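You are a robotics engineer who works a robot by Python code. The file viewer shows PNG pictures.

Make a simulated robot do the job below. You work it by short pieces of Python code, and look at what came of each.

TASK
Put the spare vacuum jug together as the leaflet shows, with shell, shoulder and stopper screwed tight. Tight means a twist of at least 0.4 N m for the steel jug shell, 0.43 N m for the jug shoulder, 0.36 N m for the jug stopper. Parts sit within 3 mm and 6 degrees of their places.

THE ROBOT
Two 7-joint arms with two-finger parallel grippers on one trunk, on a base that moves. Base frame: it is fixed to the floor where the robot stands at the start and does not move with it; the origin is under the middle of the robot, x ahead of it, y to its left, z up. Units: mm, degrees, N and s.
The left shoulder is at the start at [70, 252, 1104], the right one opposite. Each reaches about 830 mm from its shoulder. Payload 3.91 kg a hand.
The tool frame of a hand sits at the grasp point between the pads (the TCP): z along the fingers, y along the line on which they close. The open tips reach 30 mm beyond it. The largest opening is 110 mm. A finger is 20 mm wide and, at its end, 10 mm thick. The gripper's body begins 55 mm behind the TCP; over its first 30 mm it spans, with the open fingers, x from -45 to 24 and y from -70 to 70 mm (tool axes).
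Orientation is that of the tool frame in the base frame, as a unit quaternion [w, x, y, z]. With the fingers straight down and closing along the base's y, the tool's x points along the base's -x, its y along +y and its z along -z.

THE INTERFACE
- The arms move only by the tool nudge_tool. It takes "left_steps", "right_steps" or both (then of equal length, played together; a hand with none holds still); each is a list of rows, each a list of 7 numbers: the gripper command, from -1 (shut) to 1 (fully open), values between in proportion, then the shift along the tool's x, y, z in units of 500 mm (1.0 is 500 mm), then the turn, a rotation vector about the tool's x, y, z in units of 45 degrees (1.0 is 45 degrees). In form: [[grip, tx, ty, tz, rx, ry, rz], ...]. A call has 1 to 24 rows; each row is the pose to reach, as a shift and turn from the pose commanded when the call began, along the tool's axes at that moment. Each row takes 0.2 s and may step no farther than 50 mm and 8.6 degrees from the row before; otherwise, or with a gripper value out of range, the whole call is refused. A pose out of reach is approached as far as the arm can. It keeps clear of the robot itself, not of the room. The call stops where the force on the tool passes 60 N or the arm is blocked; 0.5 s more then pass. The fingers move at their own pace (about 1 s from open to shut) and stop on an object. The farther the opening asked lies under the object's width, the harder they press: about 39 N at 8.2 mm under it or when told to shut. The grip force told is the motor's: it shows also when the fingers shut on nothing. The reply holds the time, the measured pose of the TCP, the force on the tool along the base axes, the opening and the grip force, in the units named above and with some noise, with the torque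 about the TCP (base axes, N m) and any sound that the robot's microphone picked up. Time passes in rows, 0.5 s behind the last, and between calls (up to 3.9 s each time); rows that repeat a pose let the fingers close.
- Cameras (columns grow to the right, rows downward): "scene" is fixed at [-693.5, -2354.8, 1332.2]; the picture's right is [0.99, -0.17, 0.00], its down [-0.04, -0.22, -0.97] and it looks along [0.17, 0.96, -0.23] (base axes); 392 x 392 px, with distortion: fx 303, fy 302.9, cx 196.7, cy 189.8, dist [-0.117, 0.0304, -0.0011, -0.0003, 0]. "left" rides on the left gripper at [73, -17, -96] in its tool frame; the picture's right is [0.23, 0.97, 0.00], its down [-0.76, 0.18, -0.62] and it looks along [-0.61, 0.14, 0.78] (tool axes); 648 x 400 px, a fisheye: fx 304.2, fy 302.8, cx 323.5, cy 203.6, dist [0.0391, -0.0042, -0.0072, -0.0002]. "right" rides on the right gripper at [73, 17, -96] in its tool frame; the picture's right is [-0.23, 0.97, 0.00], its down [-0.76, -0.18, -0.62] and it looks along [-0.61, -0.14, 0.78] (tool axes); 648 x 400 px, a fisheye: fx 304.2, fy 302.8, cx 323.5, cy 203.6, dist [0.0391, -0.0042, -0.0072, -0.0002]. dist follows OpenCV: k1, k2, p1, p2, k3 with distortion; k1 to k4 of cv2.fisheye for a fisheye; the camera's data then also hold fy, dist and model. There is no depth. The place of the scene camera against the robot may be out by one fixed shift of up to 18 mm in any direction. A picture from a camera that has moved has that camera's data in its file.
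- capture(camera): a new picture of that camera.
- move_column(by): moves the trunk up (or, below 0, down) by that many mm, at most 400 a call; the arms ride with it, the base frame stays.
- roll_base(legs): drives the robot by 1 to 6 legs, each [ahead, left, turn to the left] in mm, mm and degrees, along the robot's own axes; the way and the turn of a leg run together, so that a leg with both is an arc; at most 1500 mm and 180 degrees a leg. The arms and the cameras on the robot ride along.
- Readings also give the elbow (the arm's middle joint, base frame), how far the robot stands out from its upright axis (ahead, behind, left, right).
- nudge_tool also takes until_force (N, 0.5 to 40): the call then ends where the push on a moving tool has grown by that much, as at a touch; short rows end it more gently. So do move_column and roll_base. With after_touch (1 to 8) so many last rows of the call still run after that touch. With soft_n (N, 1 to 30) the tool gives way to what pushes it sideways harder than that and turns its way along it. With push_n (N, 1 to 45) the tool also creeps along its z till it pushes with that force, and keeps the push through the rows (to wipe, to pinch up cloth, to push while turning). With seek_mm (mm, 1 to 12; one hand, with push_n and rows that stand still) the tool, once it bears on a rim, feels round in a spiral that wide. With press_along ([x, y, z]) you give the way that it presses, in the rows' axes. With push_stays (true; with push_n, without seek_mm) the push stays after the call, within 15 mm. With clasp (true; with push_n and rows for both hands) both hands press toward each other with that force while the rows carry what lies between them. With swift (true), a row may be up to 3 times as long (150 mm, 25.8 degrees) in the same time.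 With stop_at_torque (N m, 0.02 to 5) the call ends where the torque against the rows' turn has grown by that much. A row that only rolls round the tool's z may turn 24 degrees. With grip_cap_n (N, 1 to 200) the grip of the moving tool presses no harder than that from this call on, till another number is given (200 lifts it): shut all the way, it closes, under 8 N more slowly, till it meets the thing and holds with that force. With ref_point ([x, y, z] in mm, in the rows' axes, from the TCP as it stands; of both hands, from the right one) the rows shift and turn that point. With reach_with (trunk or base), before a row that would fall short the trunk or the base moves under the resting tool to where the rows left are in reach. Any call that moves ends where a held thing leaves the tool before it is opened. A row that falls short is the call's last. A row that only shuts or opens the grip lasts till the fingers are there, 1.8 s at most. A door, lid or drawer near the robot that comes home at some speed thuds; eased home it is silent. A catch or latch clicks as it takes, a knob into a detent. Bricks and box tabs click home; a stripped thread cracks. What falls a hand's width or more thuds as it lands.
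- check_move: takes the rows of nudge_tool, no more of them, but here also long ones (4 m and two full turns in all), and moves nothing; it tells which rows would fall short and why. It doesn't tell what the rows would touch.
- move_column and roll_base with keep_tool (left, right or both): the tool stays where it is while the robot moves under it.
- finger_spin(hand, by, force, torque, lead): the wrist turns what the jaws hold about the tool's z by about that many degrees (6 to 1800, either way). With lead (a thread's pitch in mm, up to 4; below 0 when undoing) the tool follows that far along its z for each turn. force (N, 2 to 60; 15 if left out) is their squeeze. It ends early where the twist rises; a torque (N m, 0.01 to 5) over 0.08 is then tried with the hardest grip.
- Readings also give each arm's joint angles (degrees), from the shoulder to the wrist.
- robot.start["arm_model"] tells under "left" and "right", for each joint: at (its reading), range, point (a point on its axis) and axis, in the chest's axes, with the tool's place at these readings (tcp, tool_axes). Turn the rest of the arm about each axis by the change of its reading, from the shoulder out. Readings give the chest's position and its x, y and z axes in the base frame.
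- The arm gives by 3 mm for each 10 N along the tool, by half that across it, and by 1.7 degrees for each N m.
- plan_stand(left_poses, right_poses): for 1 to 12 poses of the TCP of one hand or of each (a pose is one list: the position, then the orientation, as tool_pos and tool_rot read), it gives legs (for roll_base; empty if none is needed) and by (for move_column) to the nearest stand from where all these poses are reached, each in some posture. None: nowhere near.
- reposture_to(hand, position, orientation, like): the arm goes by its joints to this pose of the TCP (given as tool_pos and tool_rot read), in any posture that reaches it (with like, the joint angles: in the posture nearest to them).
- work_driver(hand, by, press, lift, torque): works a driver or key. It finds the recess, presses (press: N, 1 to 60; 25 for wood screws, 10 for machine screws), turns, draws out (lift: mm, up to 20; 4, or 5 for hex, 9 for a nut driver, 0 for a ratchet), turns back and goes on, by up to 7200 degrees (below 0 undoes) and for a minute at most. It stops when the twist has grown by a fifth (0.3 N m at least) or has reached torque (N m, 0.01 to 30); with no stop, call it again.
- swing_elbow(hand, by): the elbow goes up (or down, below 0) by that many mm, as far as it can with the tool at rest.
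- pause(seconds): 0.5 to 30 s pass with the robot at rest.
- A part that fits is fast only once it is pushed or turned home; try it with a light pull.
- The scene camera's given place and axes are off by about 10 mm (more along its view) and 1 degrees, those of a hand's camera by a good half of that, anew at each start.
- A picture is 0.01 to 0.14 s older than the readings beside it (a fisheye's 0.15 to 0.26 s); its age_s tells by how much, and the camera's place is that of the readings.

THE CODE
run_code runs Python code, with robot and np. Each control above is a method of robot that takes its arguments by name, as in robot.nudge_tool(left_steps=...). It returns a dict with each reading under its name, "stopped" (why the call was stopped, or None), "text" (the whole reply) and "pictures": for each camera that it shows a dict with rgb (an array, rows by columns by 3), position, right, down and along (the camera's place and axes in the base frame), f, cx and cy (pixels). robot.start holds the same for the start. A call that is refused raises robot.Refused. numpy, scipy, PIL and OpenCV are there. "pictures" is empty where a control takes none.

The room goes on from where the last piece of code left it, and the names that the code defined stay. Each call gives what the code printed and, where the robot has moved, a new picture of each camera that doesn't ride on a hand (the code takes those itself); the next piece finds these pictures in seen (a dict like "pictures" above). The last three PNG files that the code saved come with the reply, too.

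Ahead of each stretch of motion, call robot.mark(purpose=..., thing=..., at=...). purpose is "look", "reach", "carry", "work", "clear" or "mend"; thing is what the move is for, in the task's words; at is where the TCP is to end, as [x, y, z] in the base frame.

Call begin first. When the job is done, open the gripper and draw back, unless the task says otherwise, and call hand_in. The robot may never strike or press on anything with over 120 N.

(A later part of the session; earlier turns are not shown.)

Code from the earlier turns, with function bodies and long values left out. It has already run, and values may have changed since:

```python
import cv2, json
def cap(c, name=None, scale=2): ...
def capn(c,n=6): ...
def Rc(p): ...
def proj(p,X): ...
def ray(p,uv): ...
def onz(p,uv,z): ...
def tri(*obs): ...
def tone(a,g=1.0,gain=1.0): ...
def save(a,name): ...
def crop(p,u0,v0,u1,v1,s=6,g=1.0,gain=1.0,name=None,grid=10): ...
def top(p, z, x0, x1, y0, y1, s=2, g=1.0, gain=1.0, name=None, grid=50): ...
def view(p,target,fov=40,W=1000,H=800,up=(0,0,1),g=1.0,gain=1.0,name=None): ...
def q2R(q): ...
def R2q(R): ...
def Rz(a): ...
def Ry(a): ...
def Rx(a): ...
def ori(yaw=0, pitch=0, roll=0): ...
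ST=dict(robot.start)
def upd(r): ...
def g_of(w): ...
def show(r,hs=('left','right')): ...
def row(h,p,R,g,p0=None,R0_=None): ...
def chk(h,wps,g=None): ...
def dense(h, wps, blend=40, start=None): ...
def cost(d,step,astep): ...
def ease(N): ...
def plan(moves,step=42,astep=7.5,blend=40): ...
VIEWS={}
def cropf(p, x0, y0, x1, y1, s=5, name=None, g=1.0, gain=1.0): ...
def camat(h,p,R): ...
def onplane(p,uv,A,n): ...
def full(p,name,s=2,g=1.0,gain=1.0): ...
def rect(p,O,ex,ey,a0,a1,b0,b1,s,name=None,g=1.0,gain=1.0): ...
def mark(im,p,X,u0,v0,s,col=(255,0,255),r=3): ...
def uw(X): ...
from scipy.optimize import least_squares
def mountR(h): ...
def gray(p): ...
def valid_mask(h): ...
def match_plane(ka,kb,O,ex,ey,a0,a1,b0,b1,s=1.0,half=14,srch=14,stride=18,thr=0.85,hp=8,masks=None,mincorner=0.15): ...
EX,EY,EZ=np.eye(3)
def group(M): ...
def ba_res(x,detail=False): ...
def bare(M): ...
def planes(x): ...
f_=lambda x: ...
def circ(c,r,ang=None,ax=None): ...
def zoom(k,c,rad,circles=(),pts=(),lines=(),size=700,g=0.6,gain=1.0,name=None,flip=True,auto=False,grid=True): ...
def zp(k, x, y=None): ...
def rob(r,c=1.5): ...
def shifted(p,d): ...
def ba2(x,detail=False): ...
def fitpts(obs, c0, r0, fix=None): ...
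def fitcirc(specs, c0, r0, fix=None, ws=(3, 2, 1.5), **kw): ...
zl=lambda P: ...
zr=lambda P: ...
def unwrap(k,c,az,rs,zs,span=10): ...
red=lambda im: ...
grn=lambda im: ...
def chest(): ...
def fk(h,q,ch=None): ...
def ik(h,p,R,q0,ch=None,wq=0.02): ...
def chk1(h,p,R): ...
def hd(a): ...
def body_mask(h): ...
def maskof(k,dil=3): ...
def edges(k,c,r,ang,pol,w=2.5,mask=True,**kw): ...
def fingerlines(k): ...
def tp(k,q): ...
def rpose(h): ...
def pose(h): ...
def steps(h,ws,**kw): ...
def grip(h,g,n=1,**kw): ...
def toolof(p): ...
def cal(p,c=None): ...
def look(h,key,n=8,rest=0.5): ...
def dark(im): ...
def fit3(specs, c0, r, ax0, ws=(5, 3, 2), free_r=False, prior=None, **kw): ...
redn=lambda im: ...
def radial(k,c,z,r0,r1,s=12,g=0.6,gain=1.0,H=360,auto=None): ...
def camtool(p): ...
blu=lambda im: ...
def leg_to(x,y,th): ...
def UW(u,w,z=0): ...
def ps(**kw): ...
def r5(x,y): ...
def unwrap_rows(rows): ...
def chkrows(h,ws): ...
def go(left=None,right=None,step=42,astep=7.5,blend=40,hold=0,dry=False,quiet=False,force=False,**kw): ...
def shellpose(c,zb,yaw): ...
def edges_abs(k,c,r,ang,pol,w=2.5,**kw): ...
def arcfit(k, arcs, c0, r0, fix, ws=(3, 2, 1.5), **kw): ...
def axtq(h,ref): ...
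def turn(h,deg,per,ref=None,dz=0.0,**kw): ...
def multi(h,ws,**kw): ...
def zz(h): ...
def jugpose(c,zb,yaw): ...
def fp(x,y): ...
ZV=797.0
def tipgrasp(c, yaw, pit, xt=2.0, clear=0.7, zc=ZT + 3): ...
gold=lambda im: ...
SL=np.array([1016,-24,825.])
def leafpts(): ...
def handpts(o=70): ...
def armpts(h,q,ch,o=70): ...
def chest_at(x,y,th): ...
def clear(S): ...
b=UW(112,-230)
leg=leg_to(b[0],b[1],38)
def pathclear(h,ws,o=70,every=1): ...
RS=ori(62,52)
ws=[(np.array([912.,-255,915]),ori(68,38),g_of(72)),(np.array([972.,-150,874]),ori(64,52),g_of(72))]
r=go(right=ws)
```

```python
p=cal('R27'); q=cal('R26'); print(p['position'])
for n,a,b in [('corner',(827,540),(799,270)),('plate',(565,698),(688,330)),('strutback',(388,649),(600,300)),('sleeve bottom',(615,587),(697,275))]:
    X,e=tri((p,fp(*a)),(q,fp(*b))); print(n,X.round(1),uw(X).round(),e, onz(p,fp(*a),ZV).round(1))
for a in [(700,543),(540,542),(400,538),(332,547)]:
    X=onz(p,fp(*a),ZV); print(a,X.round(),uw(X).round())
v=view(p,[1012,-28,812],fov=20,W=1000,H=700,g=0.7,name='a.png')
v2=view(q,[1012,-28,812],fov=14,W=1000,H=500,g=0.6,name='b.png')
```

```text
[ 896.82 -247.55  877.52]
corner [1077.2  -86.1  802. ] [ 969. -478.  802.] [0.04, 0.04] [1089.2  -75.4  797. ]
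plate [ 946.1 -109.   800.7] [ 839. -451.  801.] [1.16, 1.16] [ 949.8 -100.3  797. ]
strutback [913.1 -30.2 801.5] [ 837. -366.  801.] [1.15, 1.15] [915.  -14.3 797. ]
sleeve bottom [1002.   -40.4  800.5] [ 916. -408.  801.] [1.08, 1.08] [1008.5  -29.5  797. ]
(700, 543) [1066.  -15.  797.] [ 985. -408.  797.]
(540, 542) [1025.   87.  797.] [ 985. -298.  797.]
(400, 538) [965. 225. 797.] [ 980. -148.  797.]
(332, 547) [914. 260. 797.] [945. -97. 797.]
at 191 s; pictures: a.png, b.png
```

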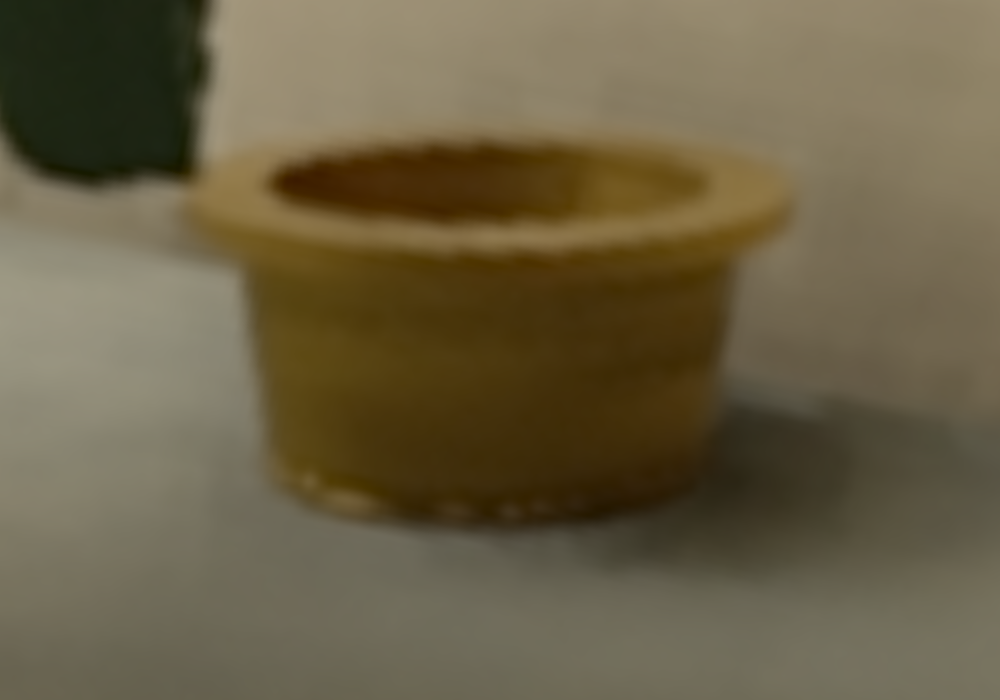

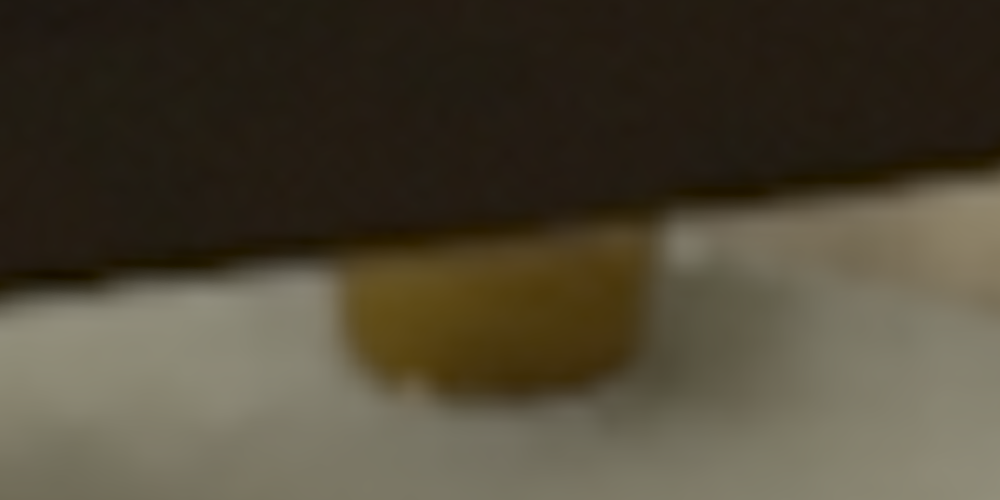

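```python
RS=ori(60,52); SL=np.array([1011.,-23,824])
pg=SL-RS[:,2]*24-RS[:,0]*1
pre=pg-hd(66)*42+[0,0,6]
ws=[(pre,RS,g_of(64))]
pathclear('right',ws); print(pg)
r=go(right=ws,step=30)
look('right','R28'); full(cal('R28'),'a.png',g=0.7)
v3=view(cal('R28'),[1011,-23,812],fov=28,W=1000,H=700,g=0.7,name='b.png')
```

```text
[ 979. -113.  861.] [ 56.  58.  37. 230.] [109.  64. -99.  78. 112. -21. -27.] 0.0
[985. -77. 846.] [ 38.  42.  22. 222.] [ 110.   58. -103.   74.  107.  -17.  -19.] 0.0
[1001.85  -38.85  839.56]
t 192.9 stopped: None
  right [984.1, -78.3, 844.5] z [0.394, 0.685, -0.613] yaw 60.1 F [-0.9, 0.7, -0.8] T [-0.03, -0.01, 0.03] open 63.9 gf 0.3 
     q [109.7, 57.8, -103.8, 73.7, 108.4, -16.7, -20.1] elb [718.1, -419.8, 1076.6]
  >> right joints allow a turn about the tool's z of: [230.0, -150.0]
  >> stops so far: 2
at 193 s; pictures: scene, a.png, b.png
```

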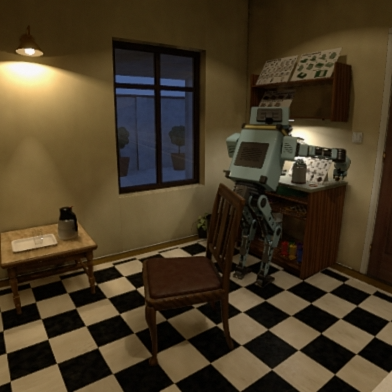

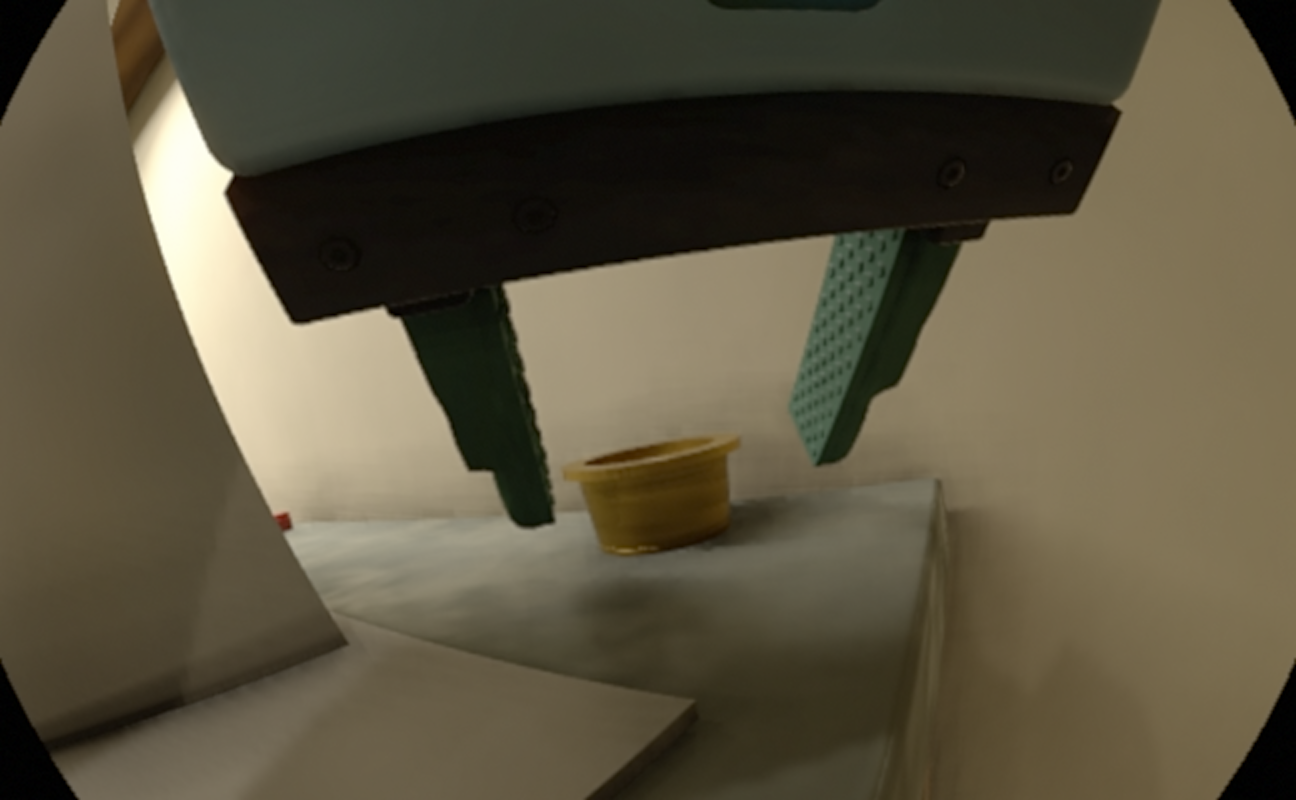

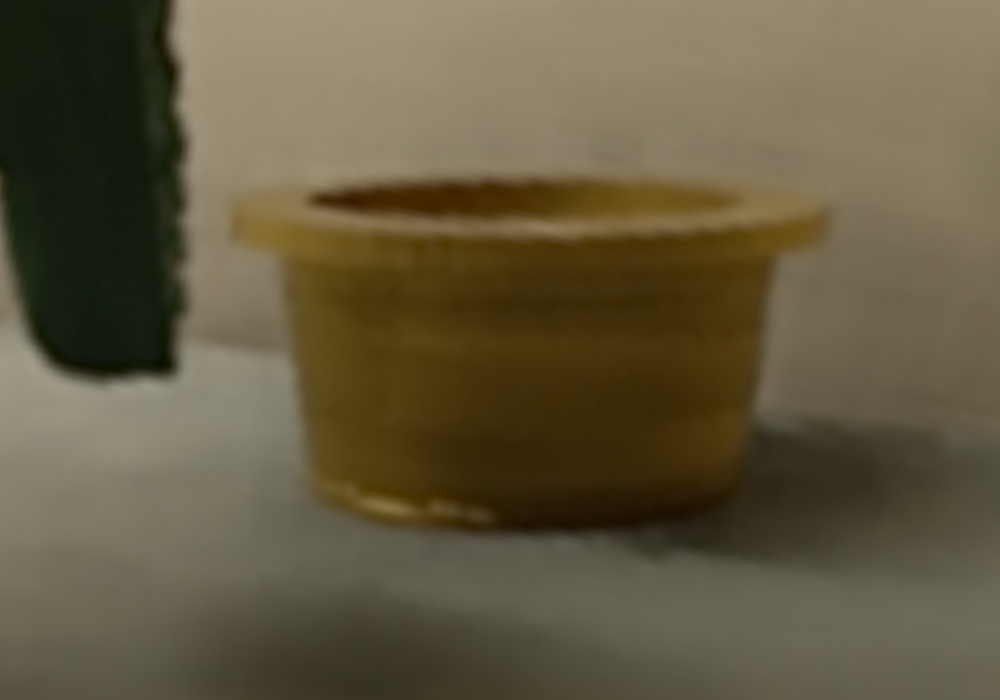

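```python
def edgefit(obs,x0,rfix=None):
    # obs: (view, left px, right px) of a round flange's silhouette ends
    def f(x):
        o=[]
        for v,a,b in obs:
            da,db=ray(v,a),ray(v,b); m=(da+db); m/=np.linalg.norm(m); half=np.arccos(da@db)/2
            d=x[:3]-v['position']; D=np.linalg.norm(d)
            o+=list(np.cross(d,m)); o.append(3*(D*np.sin(half)-x[3]))
        if rfix: o.append(30*(x[3]-rfix))
        return o
    s=least_squares(f,x0); return s.x,np.abs(s.fun).max()
print(edgefit([(v,(188,210),(795,198)),(v3,(231,222),(830,218))],[1011,-23,824,27]))
print(edgefit([(v,(188,210),(795,198)),(v3,(231,222),(830,218)),],[1011,-23,824,27],27.5))
print(edgefit([(v,(272,470),(702,465)),(v3,(312,480),(745,478)),(v2,(345,345),(645,338))],[1011,-23,800,19]))
p=cal('R28')
for n,a,b in [('corner',(938,479),(827,540)),('plate',(696,700),(565,698)),('strutback',(348,644),(388,649))]:
    X,e=tri((p,fp(*a)),(cal('R27'),fp(*b))); print(n,X.round(1),uw(X).round(),e)
for a in [(780,498),(570,512),(400,521)]:
    for z in (797,800): X=onz(p,fp(*a),z); print(a,X.round(),uw(X).round())
```

```text
(array([1013.08,  -24.58,  824.46,   27.33]), np.float64(0.24825587660562576))
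(array([1013.75,  -23.52,  824.26,   27.5 ]), np.float64(0.2447171734451956))
(array([1009.07,  -30.66,  801.33,   19.56]), np.float64(0.7616795073346907))
corner [1083.5  -80.5  799.2] [ 977. -475.  799.] [0.16, 0.16]
plate [ 944.9 -114.2  804.7] [ 836. -455.  805.] [0.09, 0.09]
strutback [915.9  -8.3 794.7] [ 848. -346.  795.] [0.55, 0.55]
(780, 498) [1068.  -24.  797.] [ 983. -417.  797.]
(780, 498) [1057.  -33.  800.] [ 970. -422.  800.]
(570, 512) [1033.   70.  797.] [ 986. -317.  797.]
(570, 512) [1025.   55.  800.] [ 972. -328.  800.]
(400, 521) [982. 183. 797.] [ 980. -193.  797.]
(400, 521) [977. 161. 800.] [ 967. -212.  800.]
at 193 s; pictures: none, as the robot has not moved
```

```python
SL=np.array([1013.1,-24.6,824.4])
pg=SL-RS[:,2]*23-RS[:,0]*1
robot.mark(purpose='reach',thing='ochre sleeve',at=pg.tolist())
r=go(right=[(pg,RS,g_of(64))],step=20,until_force=8)
if not r['stopped']:
    r=grip('right',-1,grip_cap_n=25)
look('right','R29'); full(cal('R29'),'a.png',g=0.7)
v4=view(cal('R29'),SL-[0,0,10],fov=45,W=1000,H=700,g=0.7,name='b.png')
```

```text
t 195.6 stopped: None
  right [1005.9, -39.0, 839.6] z [0.397, 0.683, -0.613] yaw 59.8 F [-0.3, -0.5, -0.3] T [0.01, -0.02, -0.02] open 63.9 gf 0.1 
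     q [106.5, 49.5, -98.5, 62.4, 111.7, -19.8, -24.7] elb [724.5, -375.3, 1059.5]
  >> right joints allow a turn about the tool's z of: [230.0, -150.0]
  >> stops so far: 2
t 196.4 stopped: None
  right [1005.2, -39.5, 839.6] z [0.396, 0.684, -0.613] yaw 59.9 F [-0.6, 0.0, 0.4] T [0.02, -0.02, 0.0] open 54.4 gf 22.8 
     q [106.5, 49.6, -98.5, 62.6, 111.6, -19.8, -24.7] elb [724.3, -377.6, 1059.6]
  >> right joints allow a turn about the tool's z of: [230.0, -150.0]
  >> stops so far: 2
at 197 s; pictures: scene, a.png, b.png
```

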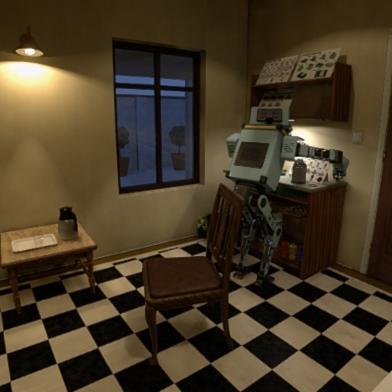

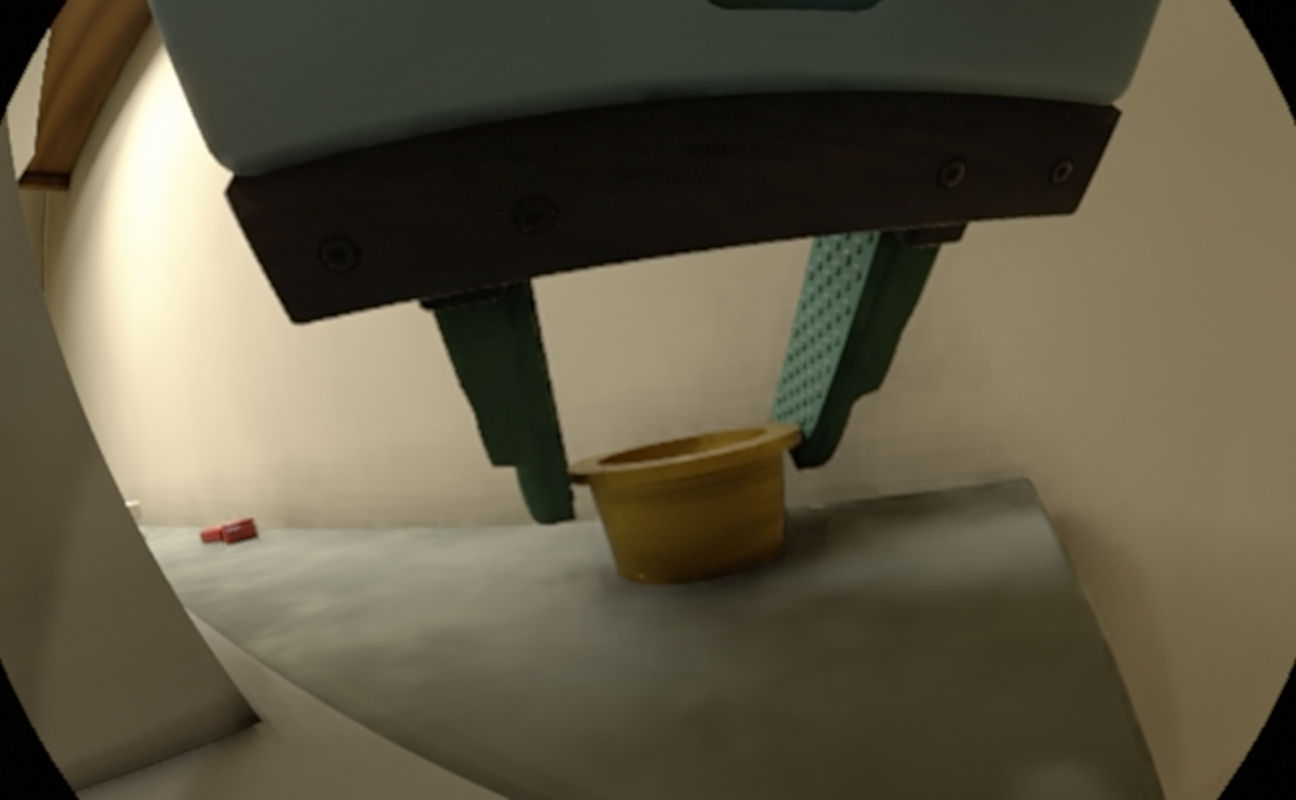

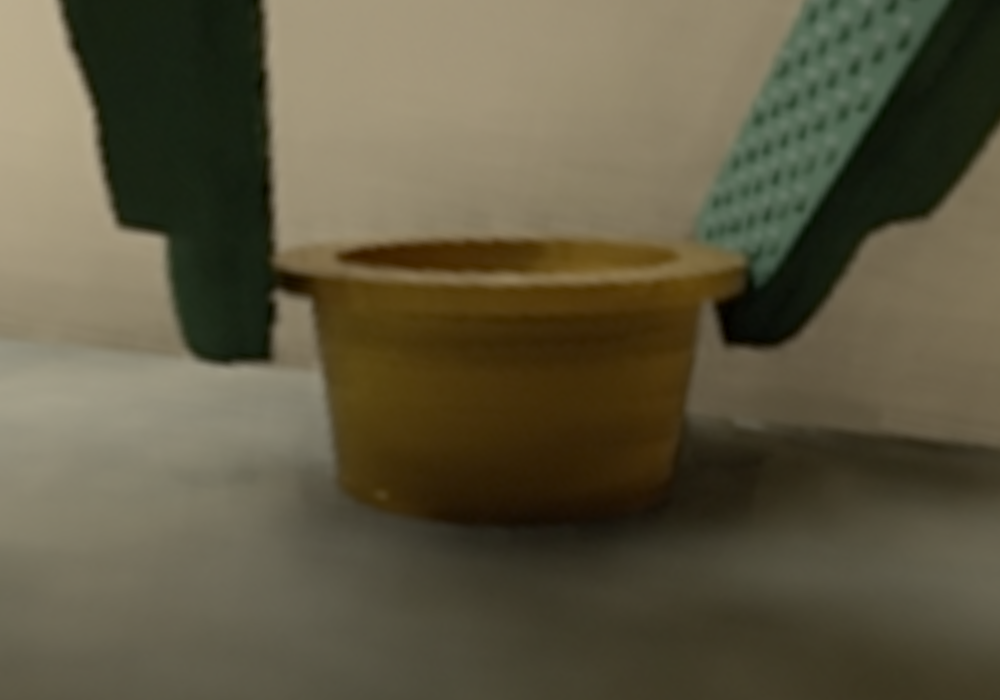

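```python
x,e=edgefit([(v4,(273,277),(750,277))],np.r_[SL,27.3],27.3); t,R=toolof(VIEWS['R29']); SIN=R.T@(x[:3]-t); print(x,SIN)
J=np.array([606.5,-52.6,0])
for yaw in (75,90,100,110):
    RJ=ori(yaw,52); pj=J+[0,0,1036]-RJ@SIN
    ws=[(pg+[-5,-10,14],RS,-1),(np.array([985.,-95,872]),ori(62,52),-1),(np.array([950.,-200,905]),ori(68,52),-1),(np.array([800.,-235,1010]),ori(yaw-8,52),-1),(pj+[60,-60,12],RJ,-1),(pj,RJ,-1)]
    print(yaw); 
    if yaw==90: pathclear('right',ws,every=2)
    print(chkrows('right',[w for w in ws]+[(pj-[0,0,35],RJ)]), ik('right',pj,RJ,np.array([110,100,-90,120,100,-50,-20.]))[0].round())
```

```text
[1013.68  -25.91  823.18   27.3 ] [ 3.15 -0.47 22.72]
75
right hand would fall short: row 5, 6, 7 (row 5: joint 4 at its end (1 is at the shoulder); short by 23.0 mm and 1.0 degrees; the last pose is in reach with the trunk moved by -200.0 mm; with reach_with the robot looks for a place from which the rows are in reach) [127.  69. -80. 143.  81. -59.  41.]
90
[999. -53. 853.] [ 29.  39.  30. 211.] [ 109.   53. -101.   68.  109.  -20.  -21.] 0.0
[ 975. -124.  881.] [ 42.  79.  58. 233.] [110.  67. -97.  80. 113. -24. -30.] 0.0
[ 945. -192.  908.] [ 51. 124.  90. 237.] [109.  79. -94.  89. 121. -31. -41.] 0.0
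[ 883. -216.  952.] [ 61. 184. 132. 204.] [112.  90. -91. 103. 120. -37. -41.] 0.0
[ 818. -229.  997.] [ 68. 244. 175. 185.] [115.  98. -87. 115. 120. -45. -39.] 0.0
[ 754. -198. 1029.] [103. 292. 205. 126.] [117.  99. -82. 126. 116. -47. -28.] 0.0
[ 694. -151. 1053.] [149. 331. 230.  61.] [119.  94. -78. 136. 108. -47. -11.] 0.0
[ 635.  -98. 1058.] [181. 368. 235.  34.] [121.  83. -77. 143.  94. -47.  11.] 1.1
[ 606.  -69. 1052.] [189. 376. 230.  29.] [122.  75. -79. 143.  88. -49.  20.] 11.8
right hand would fall short: row 6, 7 (row 6: joint 4 at its end (1 is at the shoulder); short by 23.0 mm and 0.0 degrees; the last pose is in reach with the trunk moved by 100.0 mm; with reach_with the robot looks for a place from which the rows are in reach) [123.  75. -80. 143.  88. -49.  20.]
100
every row is in reach [122.  76. -80. 141.  97. -46.   5.]
110
every row is in reach [120.  75. -80. 136. 111. -47. -15.]
at 197 s; pictures: scene
```

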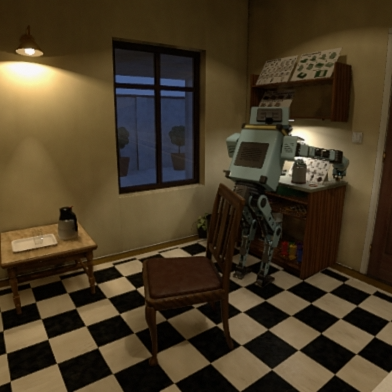

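```python
RJ=ori(112,52); pj=J+[0,0,1034]-RJ@SIN
ws=[(pg+[-4,-9,14],RS,-1),(np.array([987.,-95,872]),ori(63,52),-1),(np.array([950.,-205,905]),ori(70,52),-1),(np.array([800.,-235,1010]),ori(98,52),-1),(pj+[55,-60,12],RJ,-1),(pj,RJ,-1)]
pathclear('right',ws,every=2)
robot.mark(purpose='carry',thing='ochre sleeve',at=(pj-[0,0,25]).tolist())
r=go(right=ws)
look('right','R30'); look('left','L37',rest=0); full(cal('R30'),'a.png',g=0.7); full(cal('L37'),'b.png',g=0.7)
```

```text
[1000.  -53.  853.] [ 29.  38.  30. 211.] [ 109.   53. -101.   67.  109.  -20.  -21.] 0.0
[ 977. -124.  881.] [ 43.  76.  57. 236.] [108.  66. -95.  79. 116. -26. -34.] 0.0
[ 948. -194.  906.] [ 56. 121.  89. 242.] [107.  79. -91.  87. 124. -32. -46.] 0.0
[ 886. -218.  950.] [ 63. 174. 130. 215.] [109.  88. -88.  97. 129. -44. -55.] 0.0
[ 822. -230.  994.] [ 67. 229. 172. 195.] [113.  94. -85. 105. 133. -55. -59.] 0.0
[ 757. -200. 1027.] [104. 276. 204. 125.] [115.  94. -81. 116. 132. -59. -53.] 0.0
[ 698. -152. 1050.] [121. 313. 227.  60.] [118.  89. -79. 124. 129. -57. -43.] 0.0
[ 640.  -98. 1057.] [150. 348. 233.  32.] [120.  81. -78. 131. 121. -52. -29.] 0.0
[ 612.  -68. 1050.] [164. 365. 227.  26.] [120.  75. -80. 135. 113. -48. -19.] 0.0
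t 200.7 stopped: None
  right [611.9, -67.8, 1049.6] z [-0.293, 0.733, -0.614] yaw 112.0 F [0.5, -0.1, 0.2] T [-0.06, 0.01, 0.0] open 54.4 gf 22.3 
     q [120.2, 75.3, -79.5, 134.8, 113.6, -47.9, -19.2] elb [681.0, -512.9, 1117.9]
  >> right joints allow a turn about the tool's z of: [190.0, -150.0]
  >> stops so far: 2
at 201 s; pictures: scene, a.png, b.png
```

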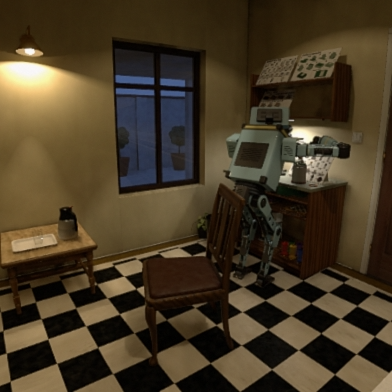

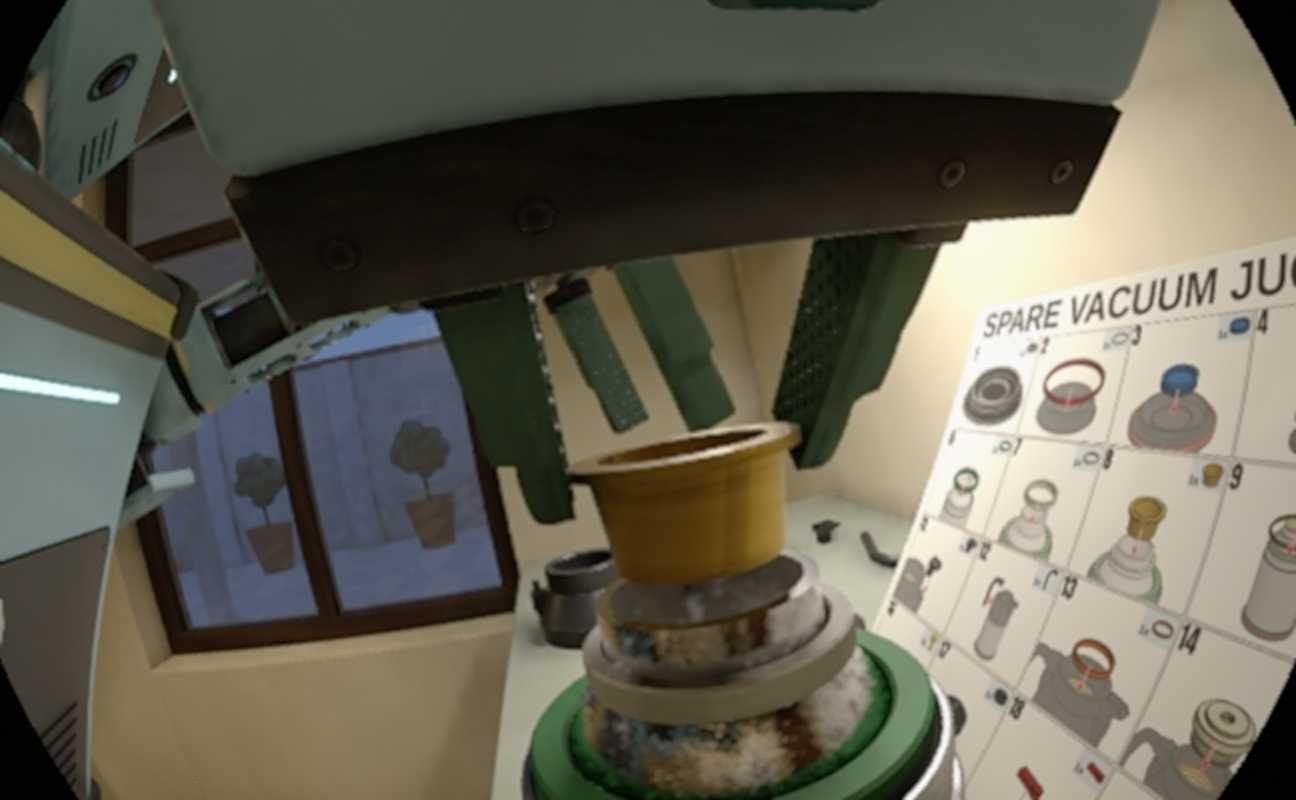

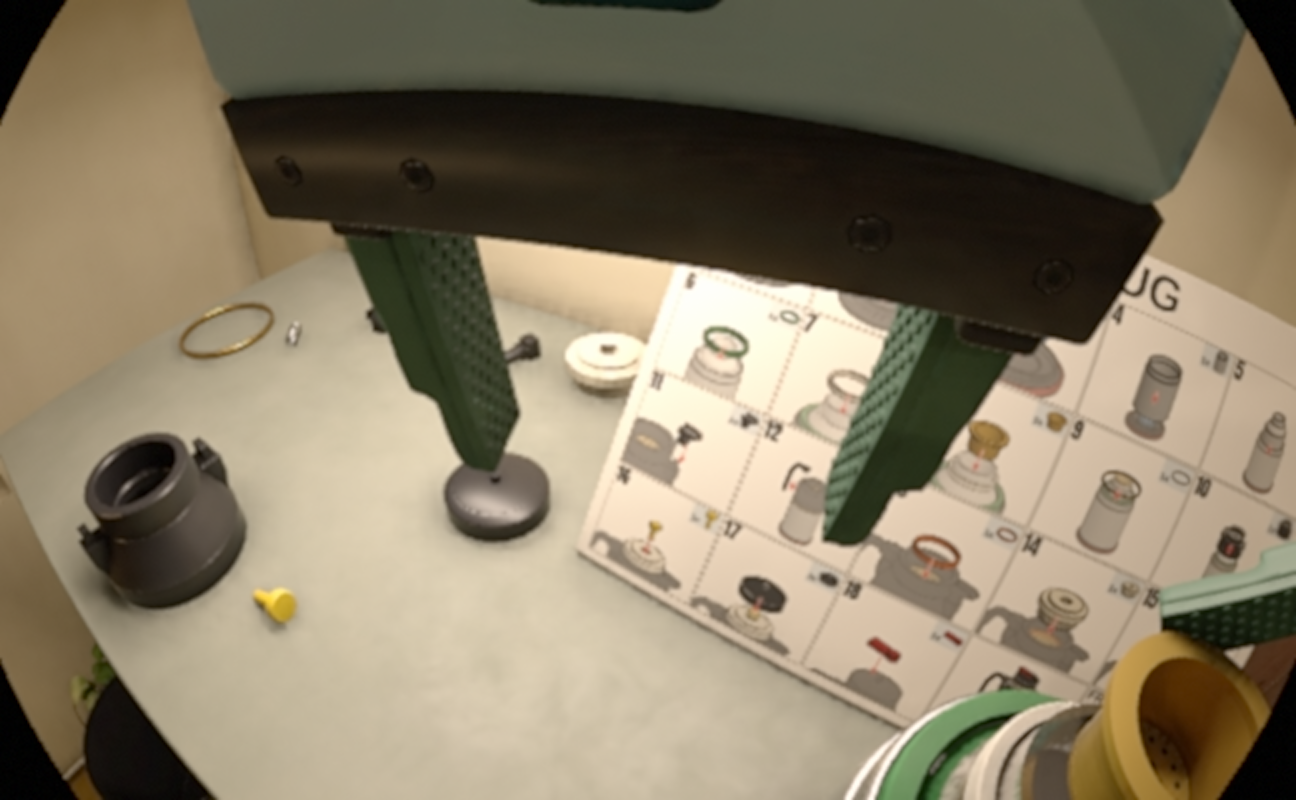

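```python
def level(p,c,hw=60,z0=-45,z1=35,s=8,g=0.7,name=None,grid=True):
    # picture on the upright plane through c that faces the camera
    d=np.asarray(c,float)-p['position']; d[2]=0; d/=np.linalg.norm(d); ex=np.cross(d,EZ)
    im=rect(p,np.asarray(c,float),ex,EZ,-hw,hw,z0,z1,s,g=g).copy()
    if grid:
        for a in range(-int(hw//10)*10,int(hw)+1,10):
            x=int((a+hw)*s); cv2.putText(im,str(a),(x-10,12),0,0.4,(255,255,0),1)
            for b in range(int(np.ceil((c[2]+z0)/10))*10,int(c[2]+z1)+1,10):
                y=int((c[2]+z1-b)*s); cv2.drawMarker(im,(x,y),(0,255,255),cv2.MARKER_CROSS,5,1)
                if a==0: cv2.putText(im,str(b),(2,y+4),0,0.4,(255,255,0),1)
    if name: save(im,name)
    print('right =',ex.round(3)); return im
level(cal('R30'),J+[0,0,1005],name='a.png')
a=level(cal('L37'),J+[0,0,1005],hw=45,z0=-50,z1=60,s=7); b=level(cal('L36'),J+[0,0,1005],hw=45,z0=-50,z1=60,s=7); save(np.hstack([a,b]),'b.png')
```

```text
right = [ 0.98  0.2  -0.  ]
right = [-0.49 -0.87  0.  ]
right = [-0.49 -0.87  0.  ]
at 201 s; pictures: a.png, b.png
```

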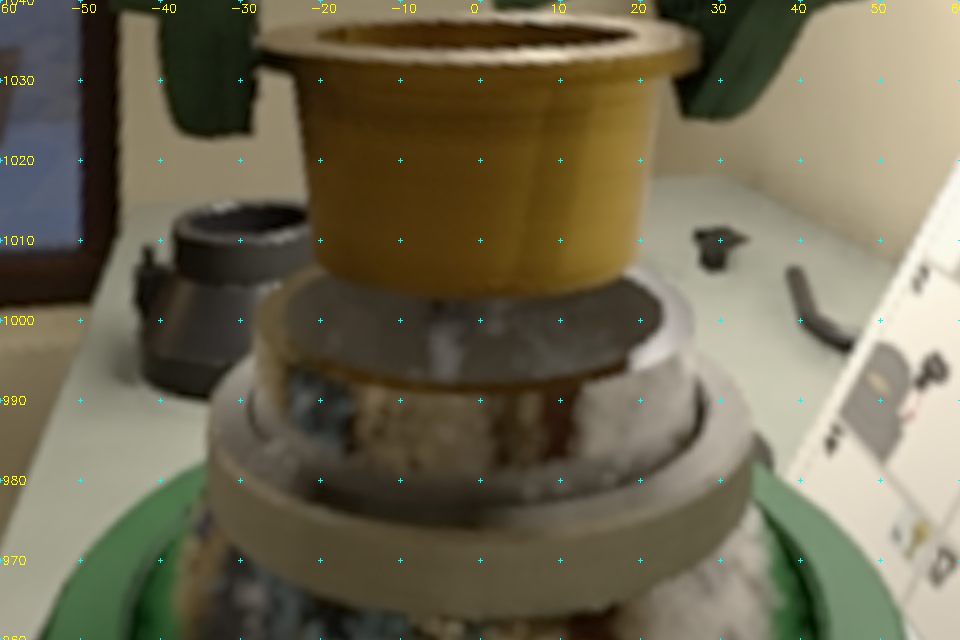

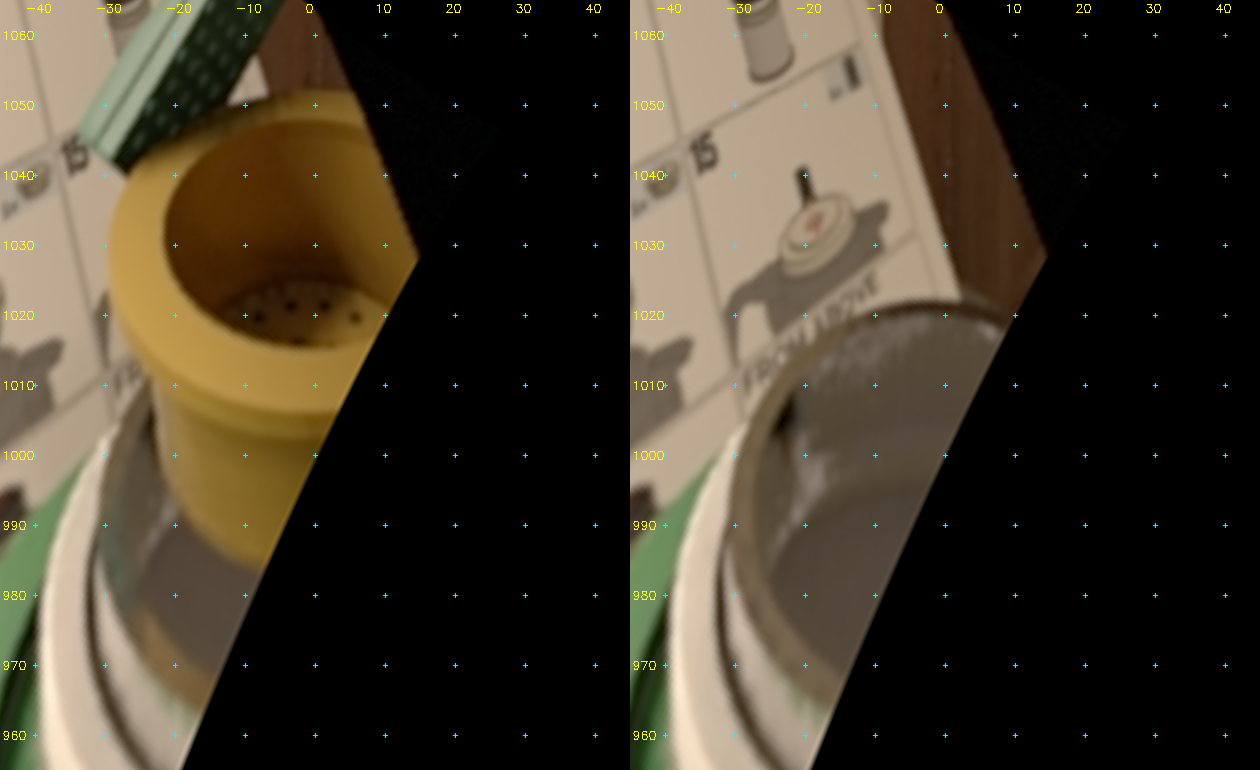

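```python
p0,R0=pose('right'); d=np.array([-0.6,1.4,0])
r=steps('right',[(p0+d+[0,0,-6],RJ),(p0+d+[0,0,-16],RJ),(p0+d+[0,0,-22],RJ)]+[(p0+d+[0,0,-z],RJ) for z in (24,26,28,30,32,34,36)],until_force=4)
look('right','R31'); level(cal('R31'),J+[0,0,1000],name='a.png');
```

```text
t 203.1 stopped: stopped in row 5 (right hand): the force on the tool changed by as much as was asked; the commanded pose now lies on the row's line, as far along as the tool got
  right [611.5, -66.3, 1027.9] z [-0.295, 0.732, -0.614] yaw 112.0 F [0.4, 0.1, -0.2] T [0.01, 0.0, 0.03] open 54.4 gf 22.6 
     q [117.0, 75.4, -80.8, 135.2, 110.8, -45.4, -20.2] elb [683.0, -512.2, 1112.6]
  >> right joints allow a turn about the tool's z of: [190.0, -150.0]
  >> stops so far: 2
  >> stopped in row 5 (right hand): the force on the tool changed by as much as was asked; the commanded pose now lies on the row's line, as far along as the tool got
right = [ 0.98  0.2  -0.  ]
at 204 s; pictures: scene, a.png
```

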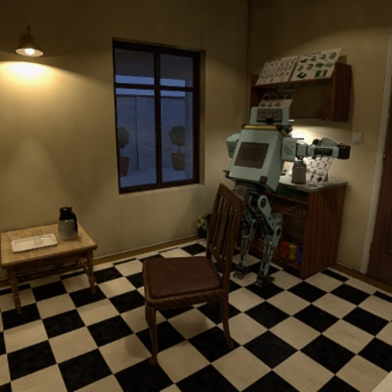

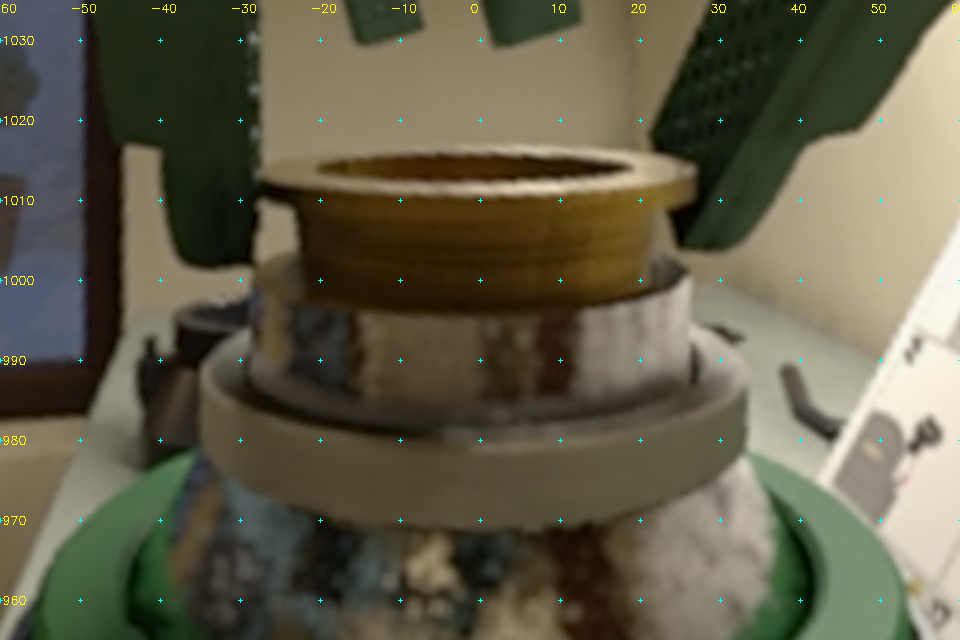

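```python
r=grip('right',g_of(63))
look('right','R32'); level(cal('R32'),J+[0,0,1000],name='a.png');
```

```text
t 204.1 stopped: None
  right [611.5, -66.2, 1028.0] z [-0.296, 0.729, -0.617] yaw 112.0 F [0.4, -0.7, -0.1] T [0.05, 0.01, 0.07] open 63.2 gf 0.0 
     q [117.1, 75.3, -80.8, 135.2, 110.8, -45.8, -20.0] elb [677.9, -510.5, 1113.9]
  >> right joints allow a turn about the tool's z of: [190.0, -150.0]
  >> stops so far: 2
right = [ 0.98  0.2  -0.  ]
at 205 s; pictures: scene, a.png
```

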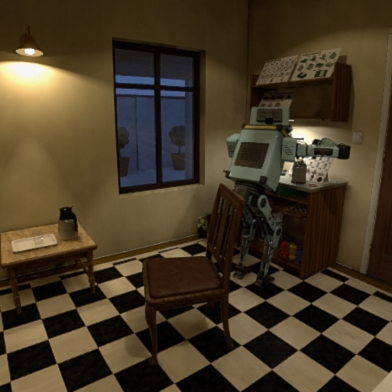

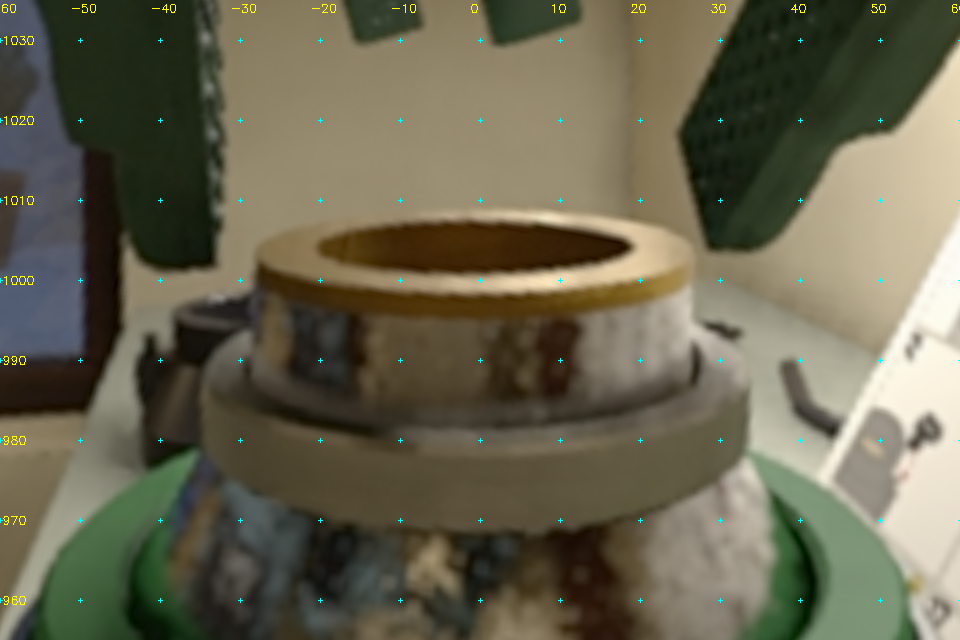

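```python
LV=np.array([908,246,802.])
ims=[]
for k in ['R29','L3','L5','L6','L7','L10','L12','L16','L21','L26','L31']:
    q=cal(k); uv=proj(q,LV); print(k,q['position'].round(),uv.round())
    im=view(q,LV,fov=2*np.degrees(np.arctan(55/np.linalg.norm(LV-q['position']))),W=400,H=280,g=0.8)['rgb'].copy(); cv2.putText(im,k,(5,20),0,0.6,(0,255,255),1); ims.append(im)
ims.append(ims[0]*0)
save(np.vstack([np.hstack(ims[i:i+4]) for i in (0,4,8)]),'a.png')
```

```text
R29 [ 922. -132.  841.] [532. 131.]
L3 [491. 494. 972.] [-22. 266.]
L5 [481. 504. 992.] [ 11. 236.]
L6 [516. 770. 969.] [-2626.  -537.]
L7 [505. 446. 970.] [ 27. 256.]
L10 [356. 727. 979.] [148. 290.]
L12 [ 438.  317. 1115.] [ 82. 207.]
L16 [ 586.  401. 1099.] [ -194. -2780.]
L21 [ 581.  408. 1099.] [ -279. -2764.]
L26 [405. 183. 963.] [235. 377.]
L31 [574. 656. 939.] [-2429. -1085.]
at 205 s; pictures: a.png
```

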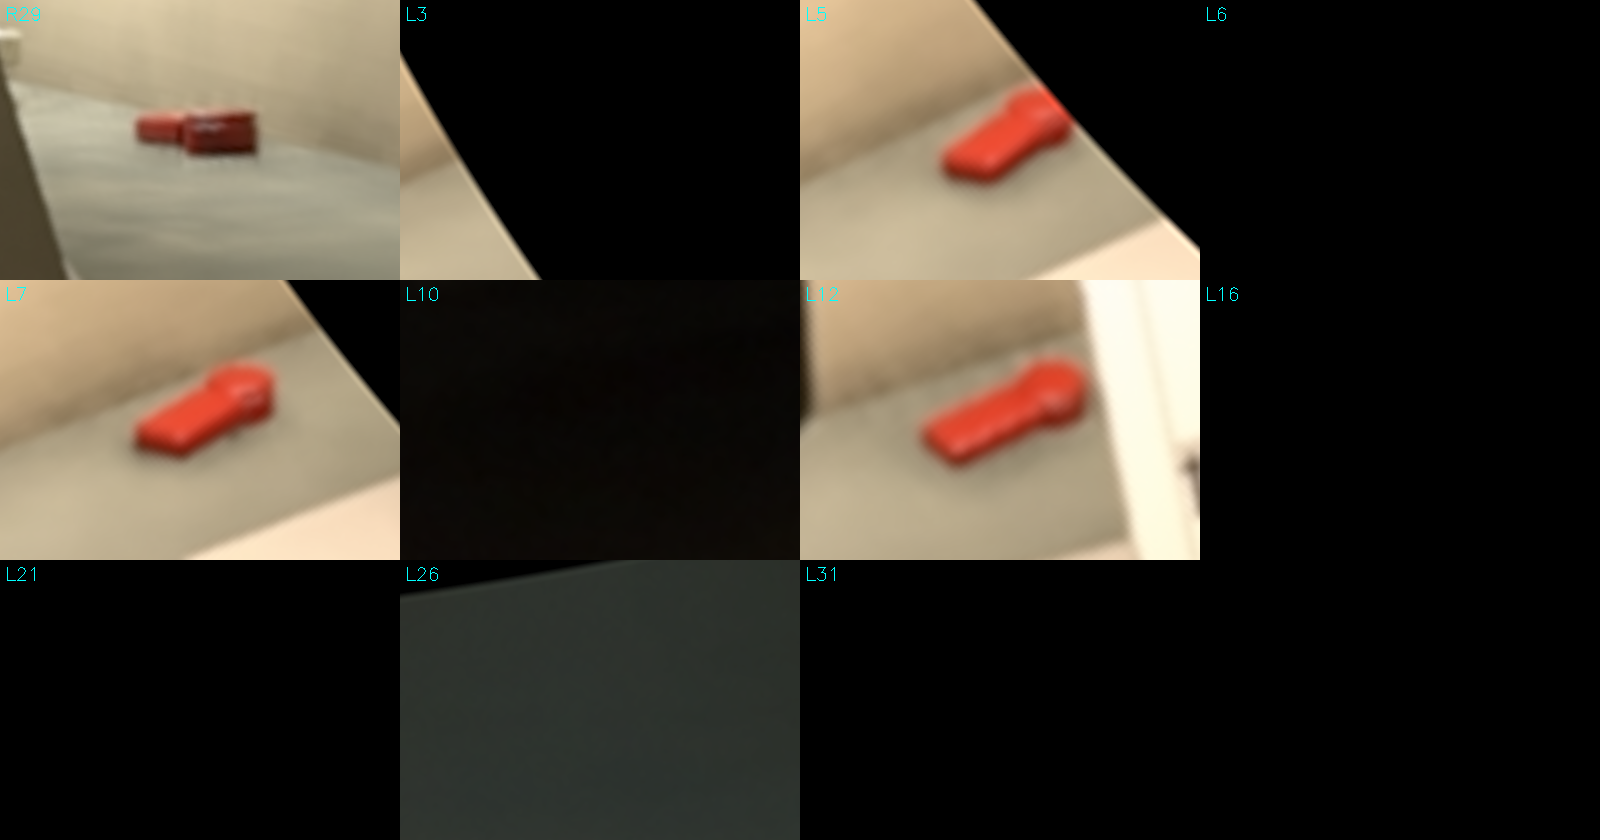

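```python
def vw(k,c,half,W=400,H=280,g=0.8):
    q=cal(k); return view(q,c,fov=2*np.degrees(np.arctan(half/np.linalg.norm(np.asarray(c)-q['position']))),W=W,H=H,g=g)
a,b,c=vw('R29',LV,55),vw('L7',LV,55),vw('L12',LV,55)
X,e=tri((a,(222,113)),(b,(241,100)),(c,(253,100))); print('hub top',X.round(1),uw(X).round(),e)
X2,e=tri((a,(160,116)),(b,(160,153)),(c,(143,160))); print('end top',X2.round(1),uw(X2).round(),e)
print('dir',np.degrees(np.arctan2(*(X-X2)[[1,0]])),np.linalg.norm(X-X2))
for v_,pts in ((c,[(20,132),(230,62)]),(b,[(10,160),(300,58)])):
    for q in pts: P=onz(v_,q,798); print('wall',P.round(),uw(P).round())
full(cal('L12'),'a.png'); full(cal('L7'),'b.png')
```

```text
hub top [914.  230.3 810. ] [ 934. -124.  810.] [0.83, 0.63, 0.21]
end top [895.4 263.8 806.1] [929. -86. 806.] [1.04, 0.63, 0.65]
dir -60.90277734914242 38.48894647289858
wall [926. 294. 798.] [969. -69. 798.]
wall [954. 230. 798.] [ 972. -139.  798.]
wall [927. 295. 798.] [970. -69. 798.]
wall [971. 179. 798.] [ 968. -193.  798.]
at 205 s; pictures: a.png, b.png
```

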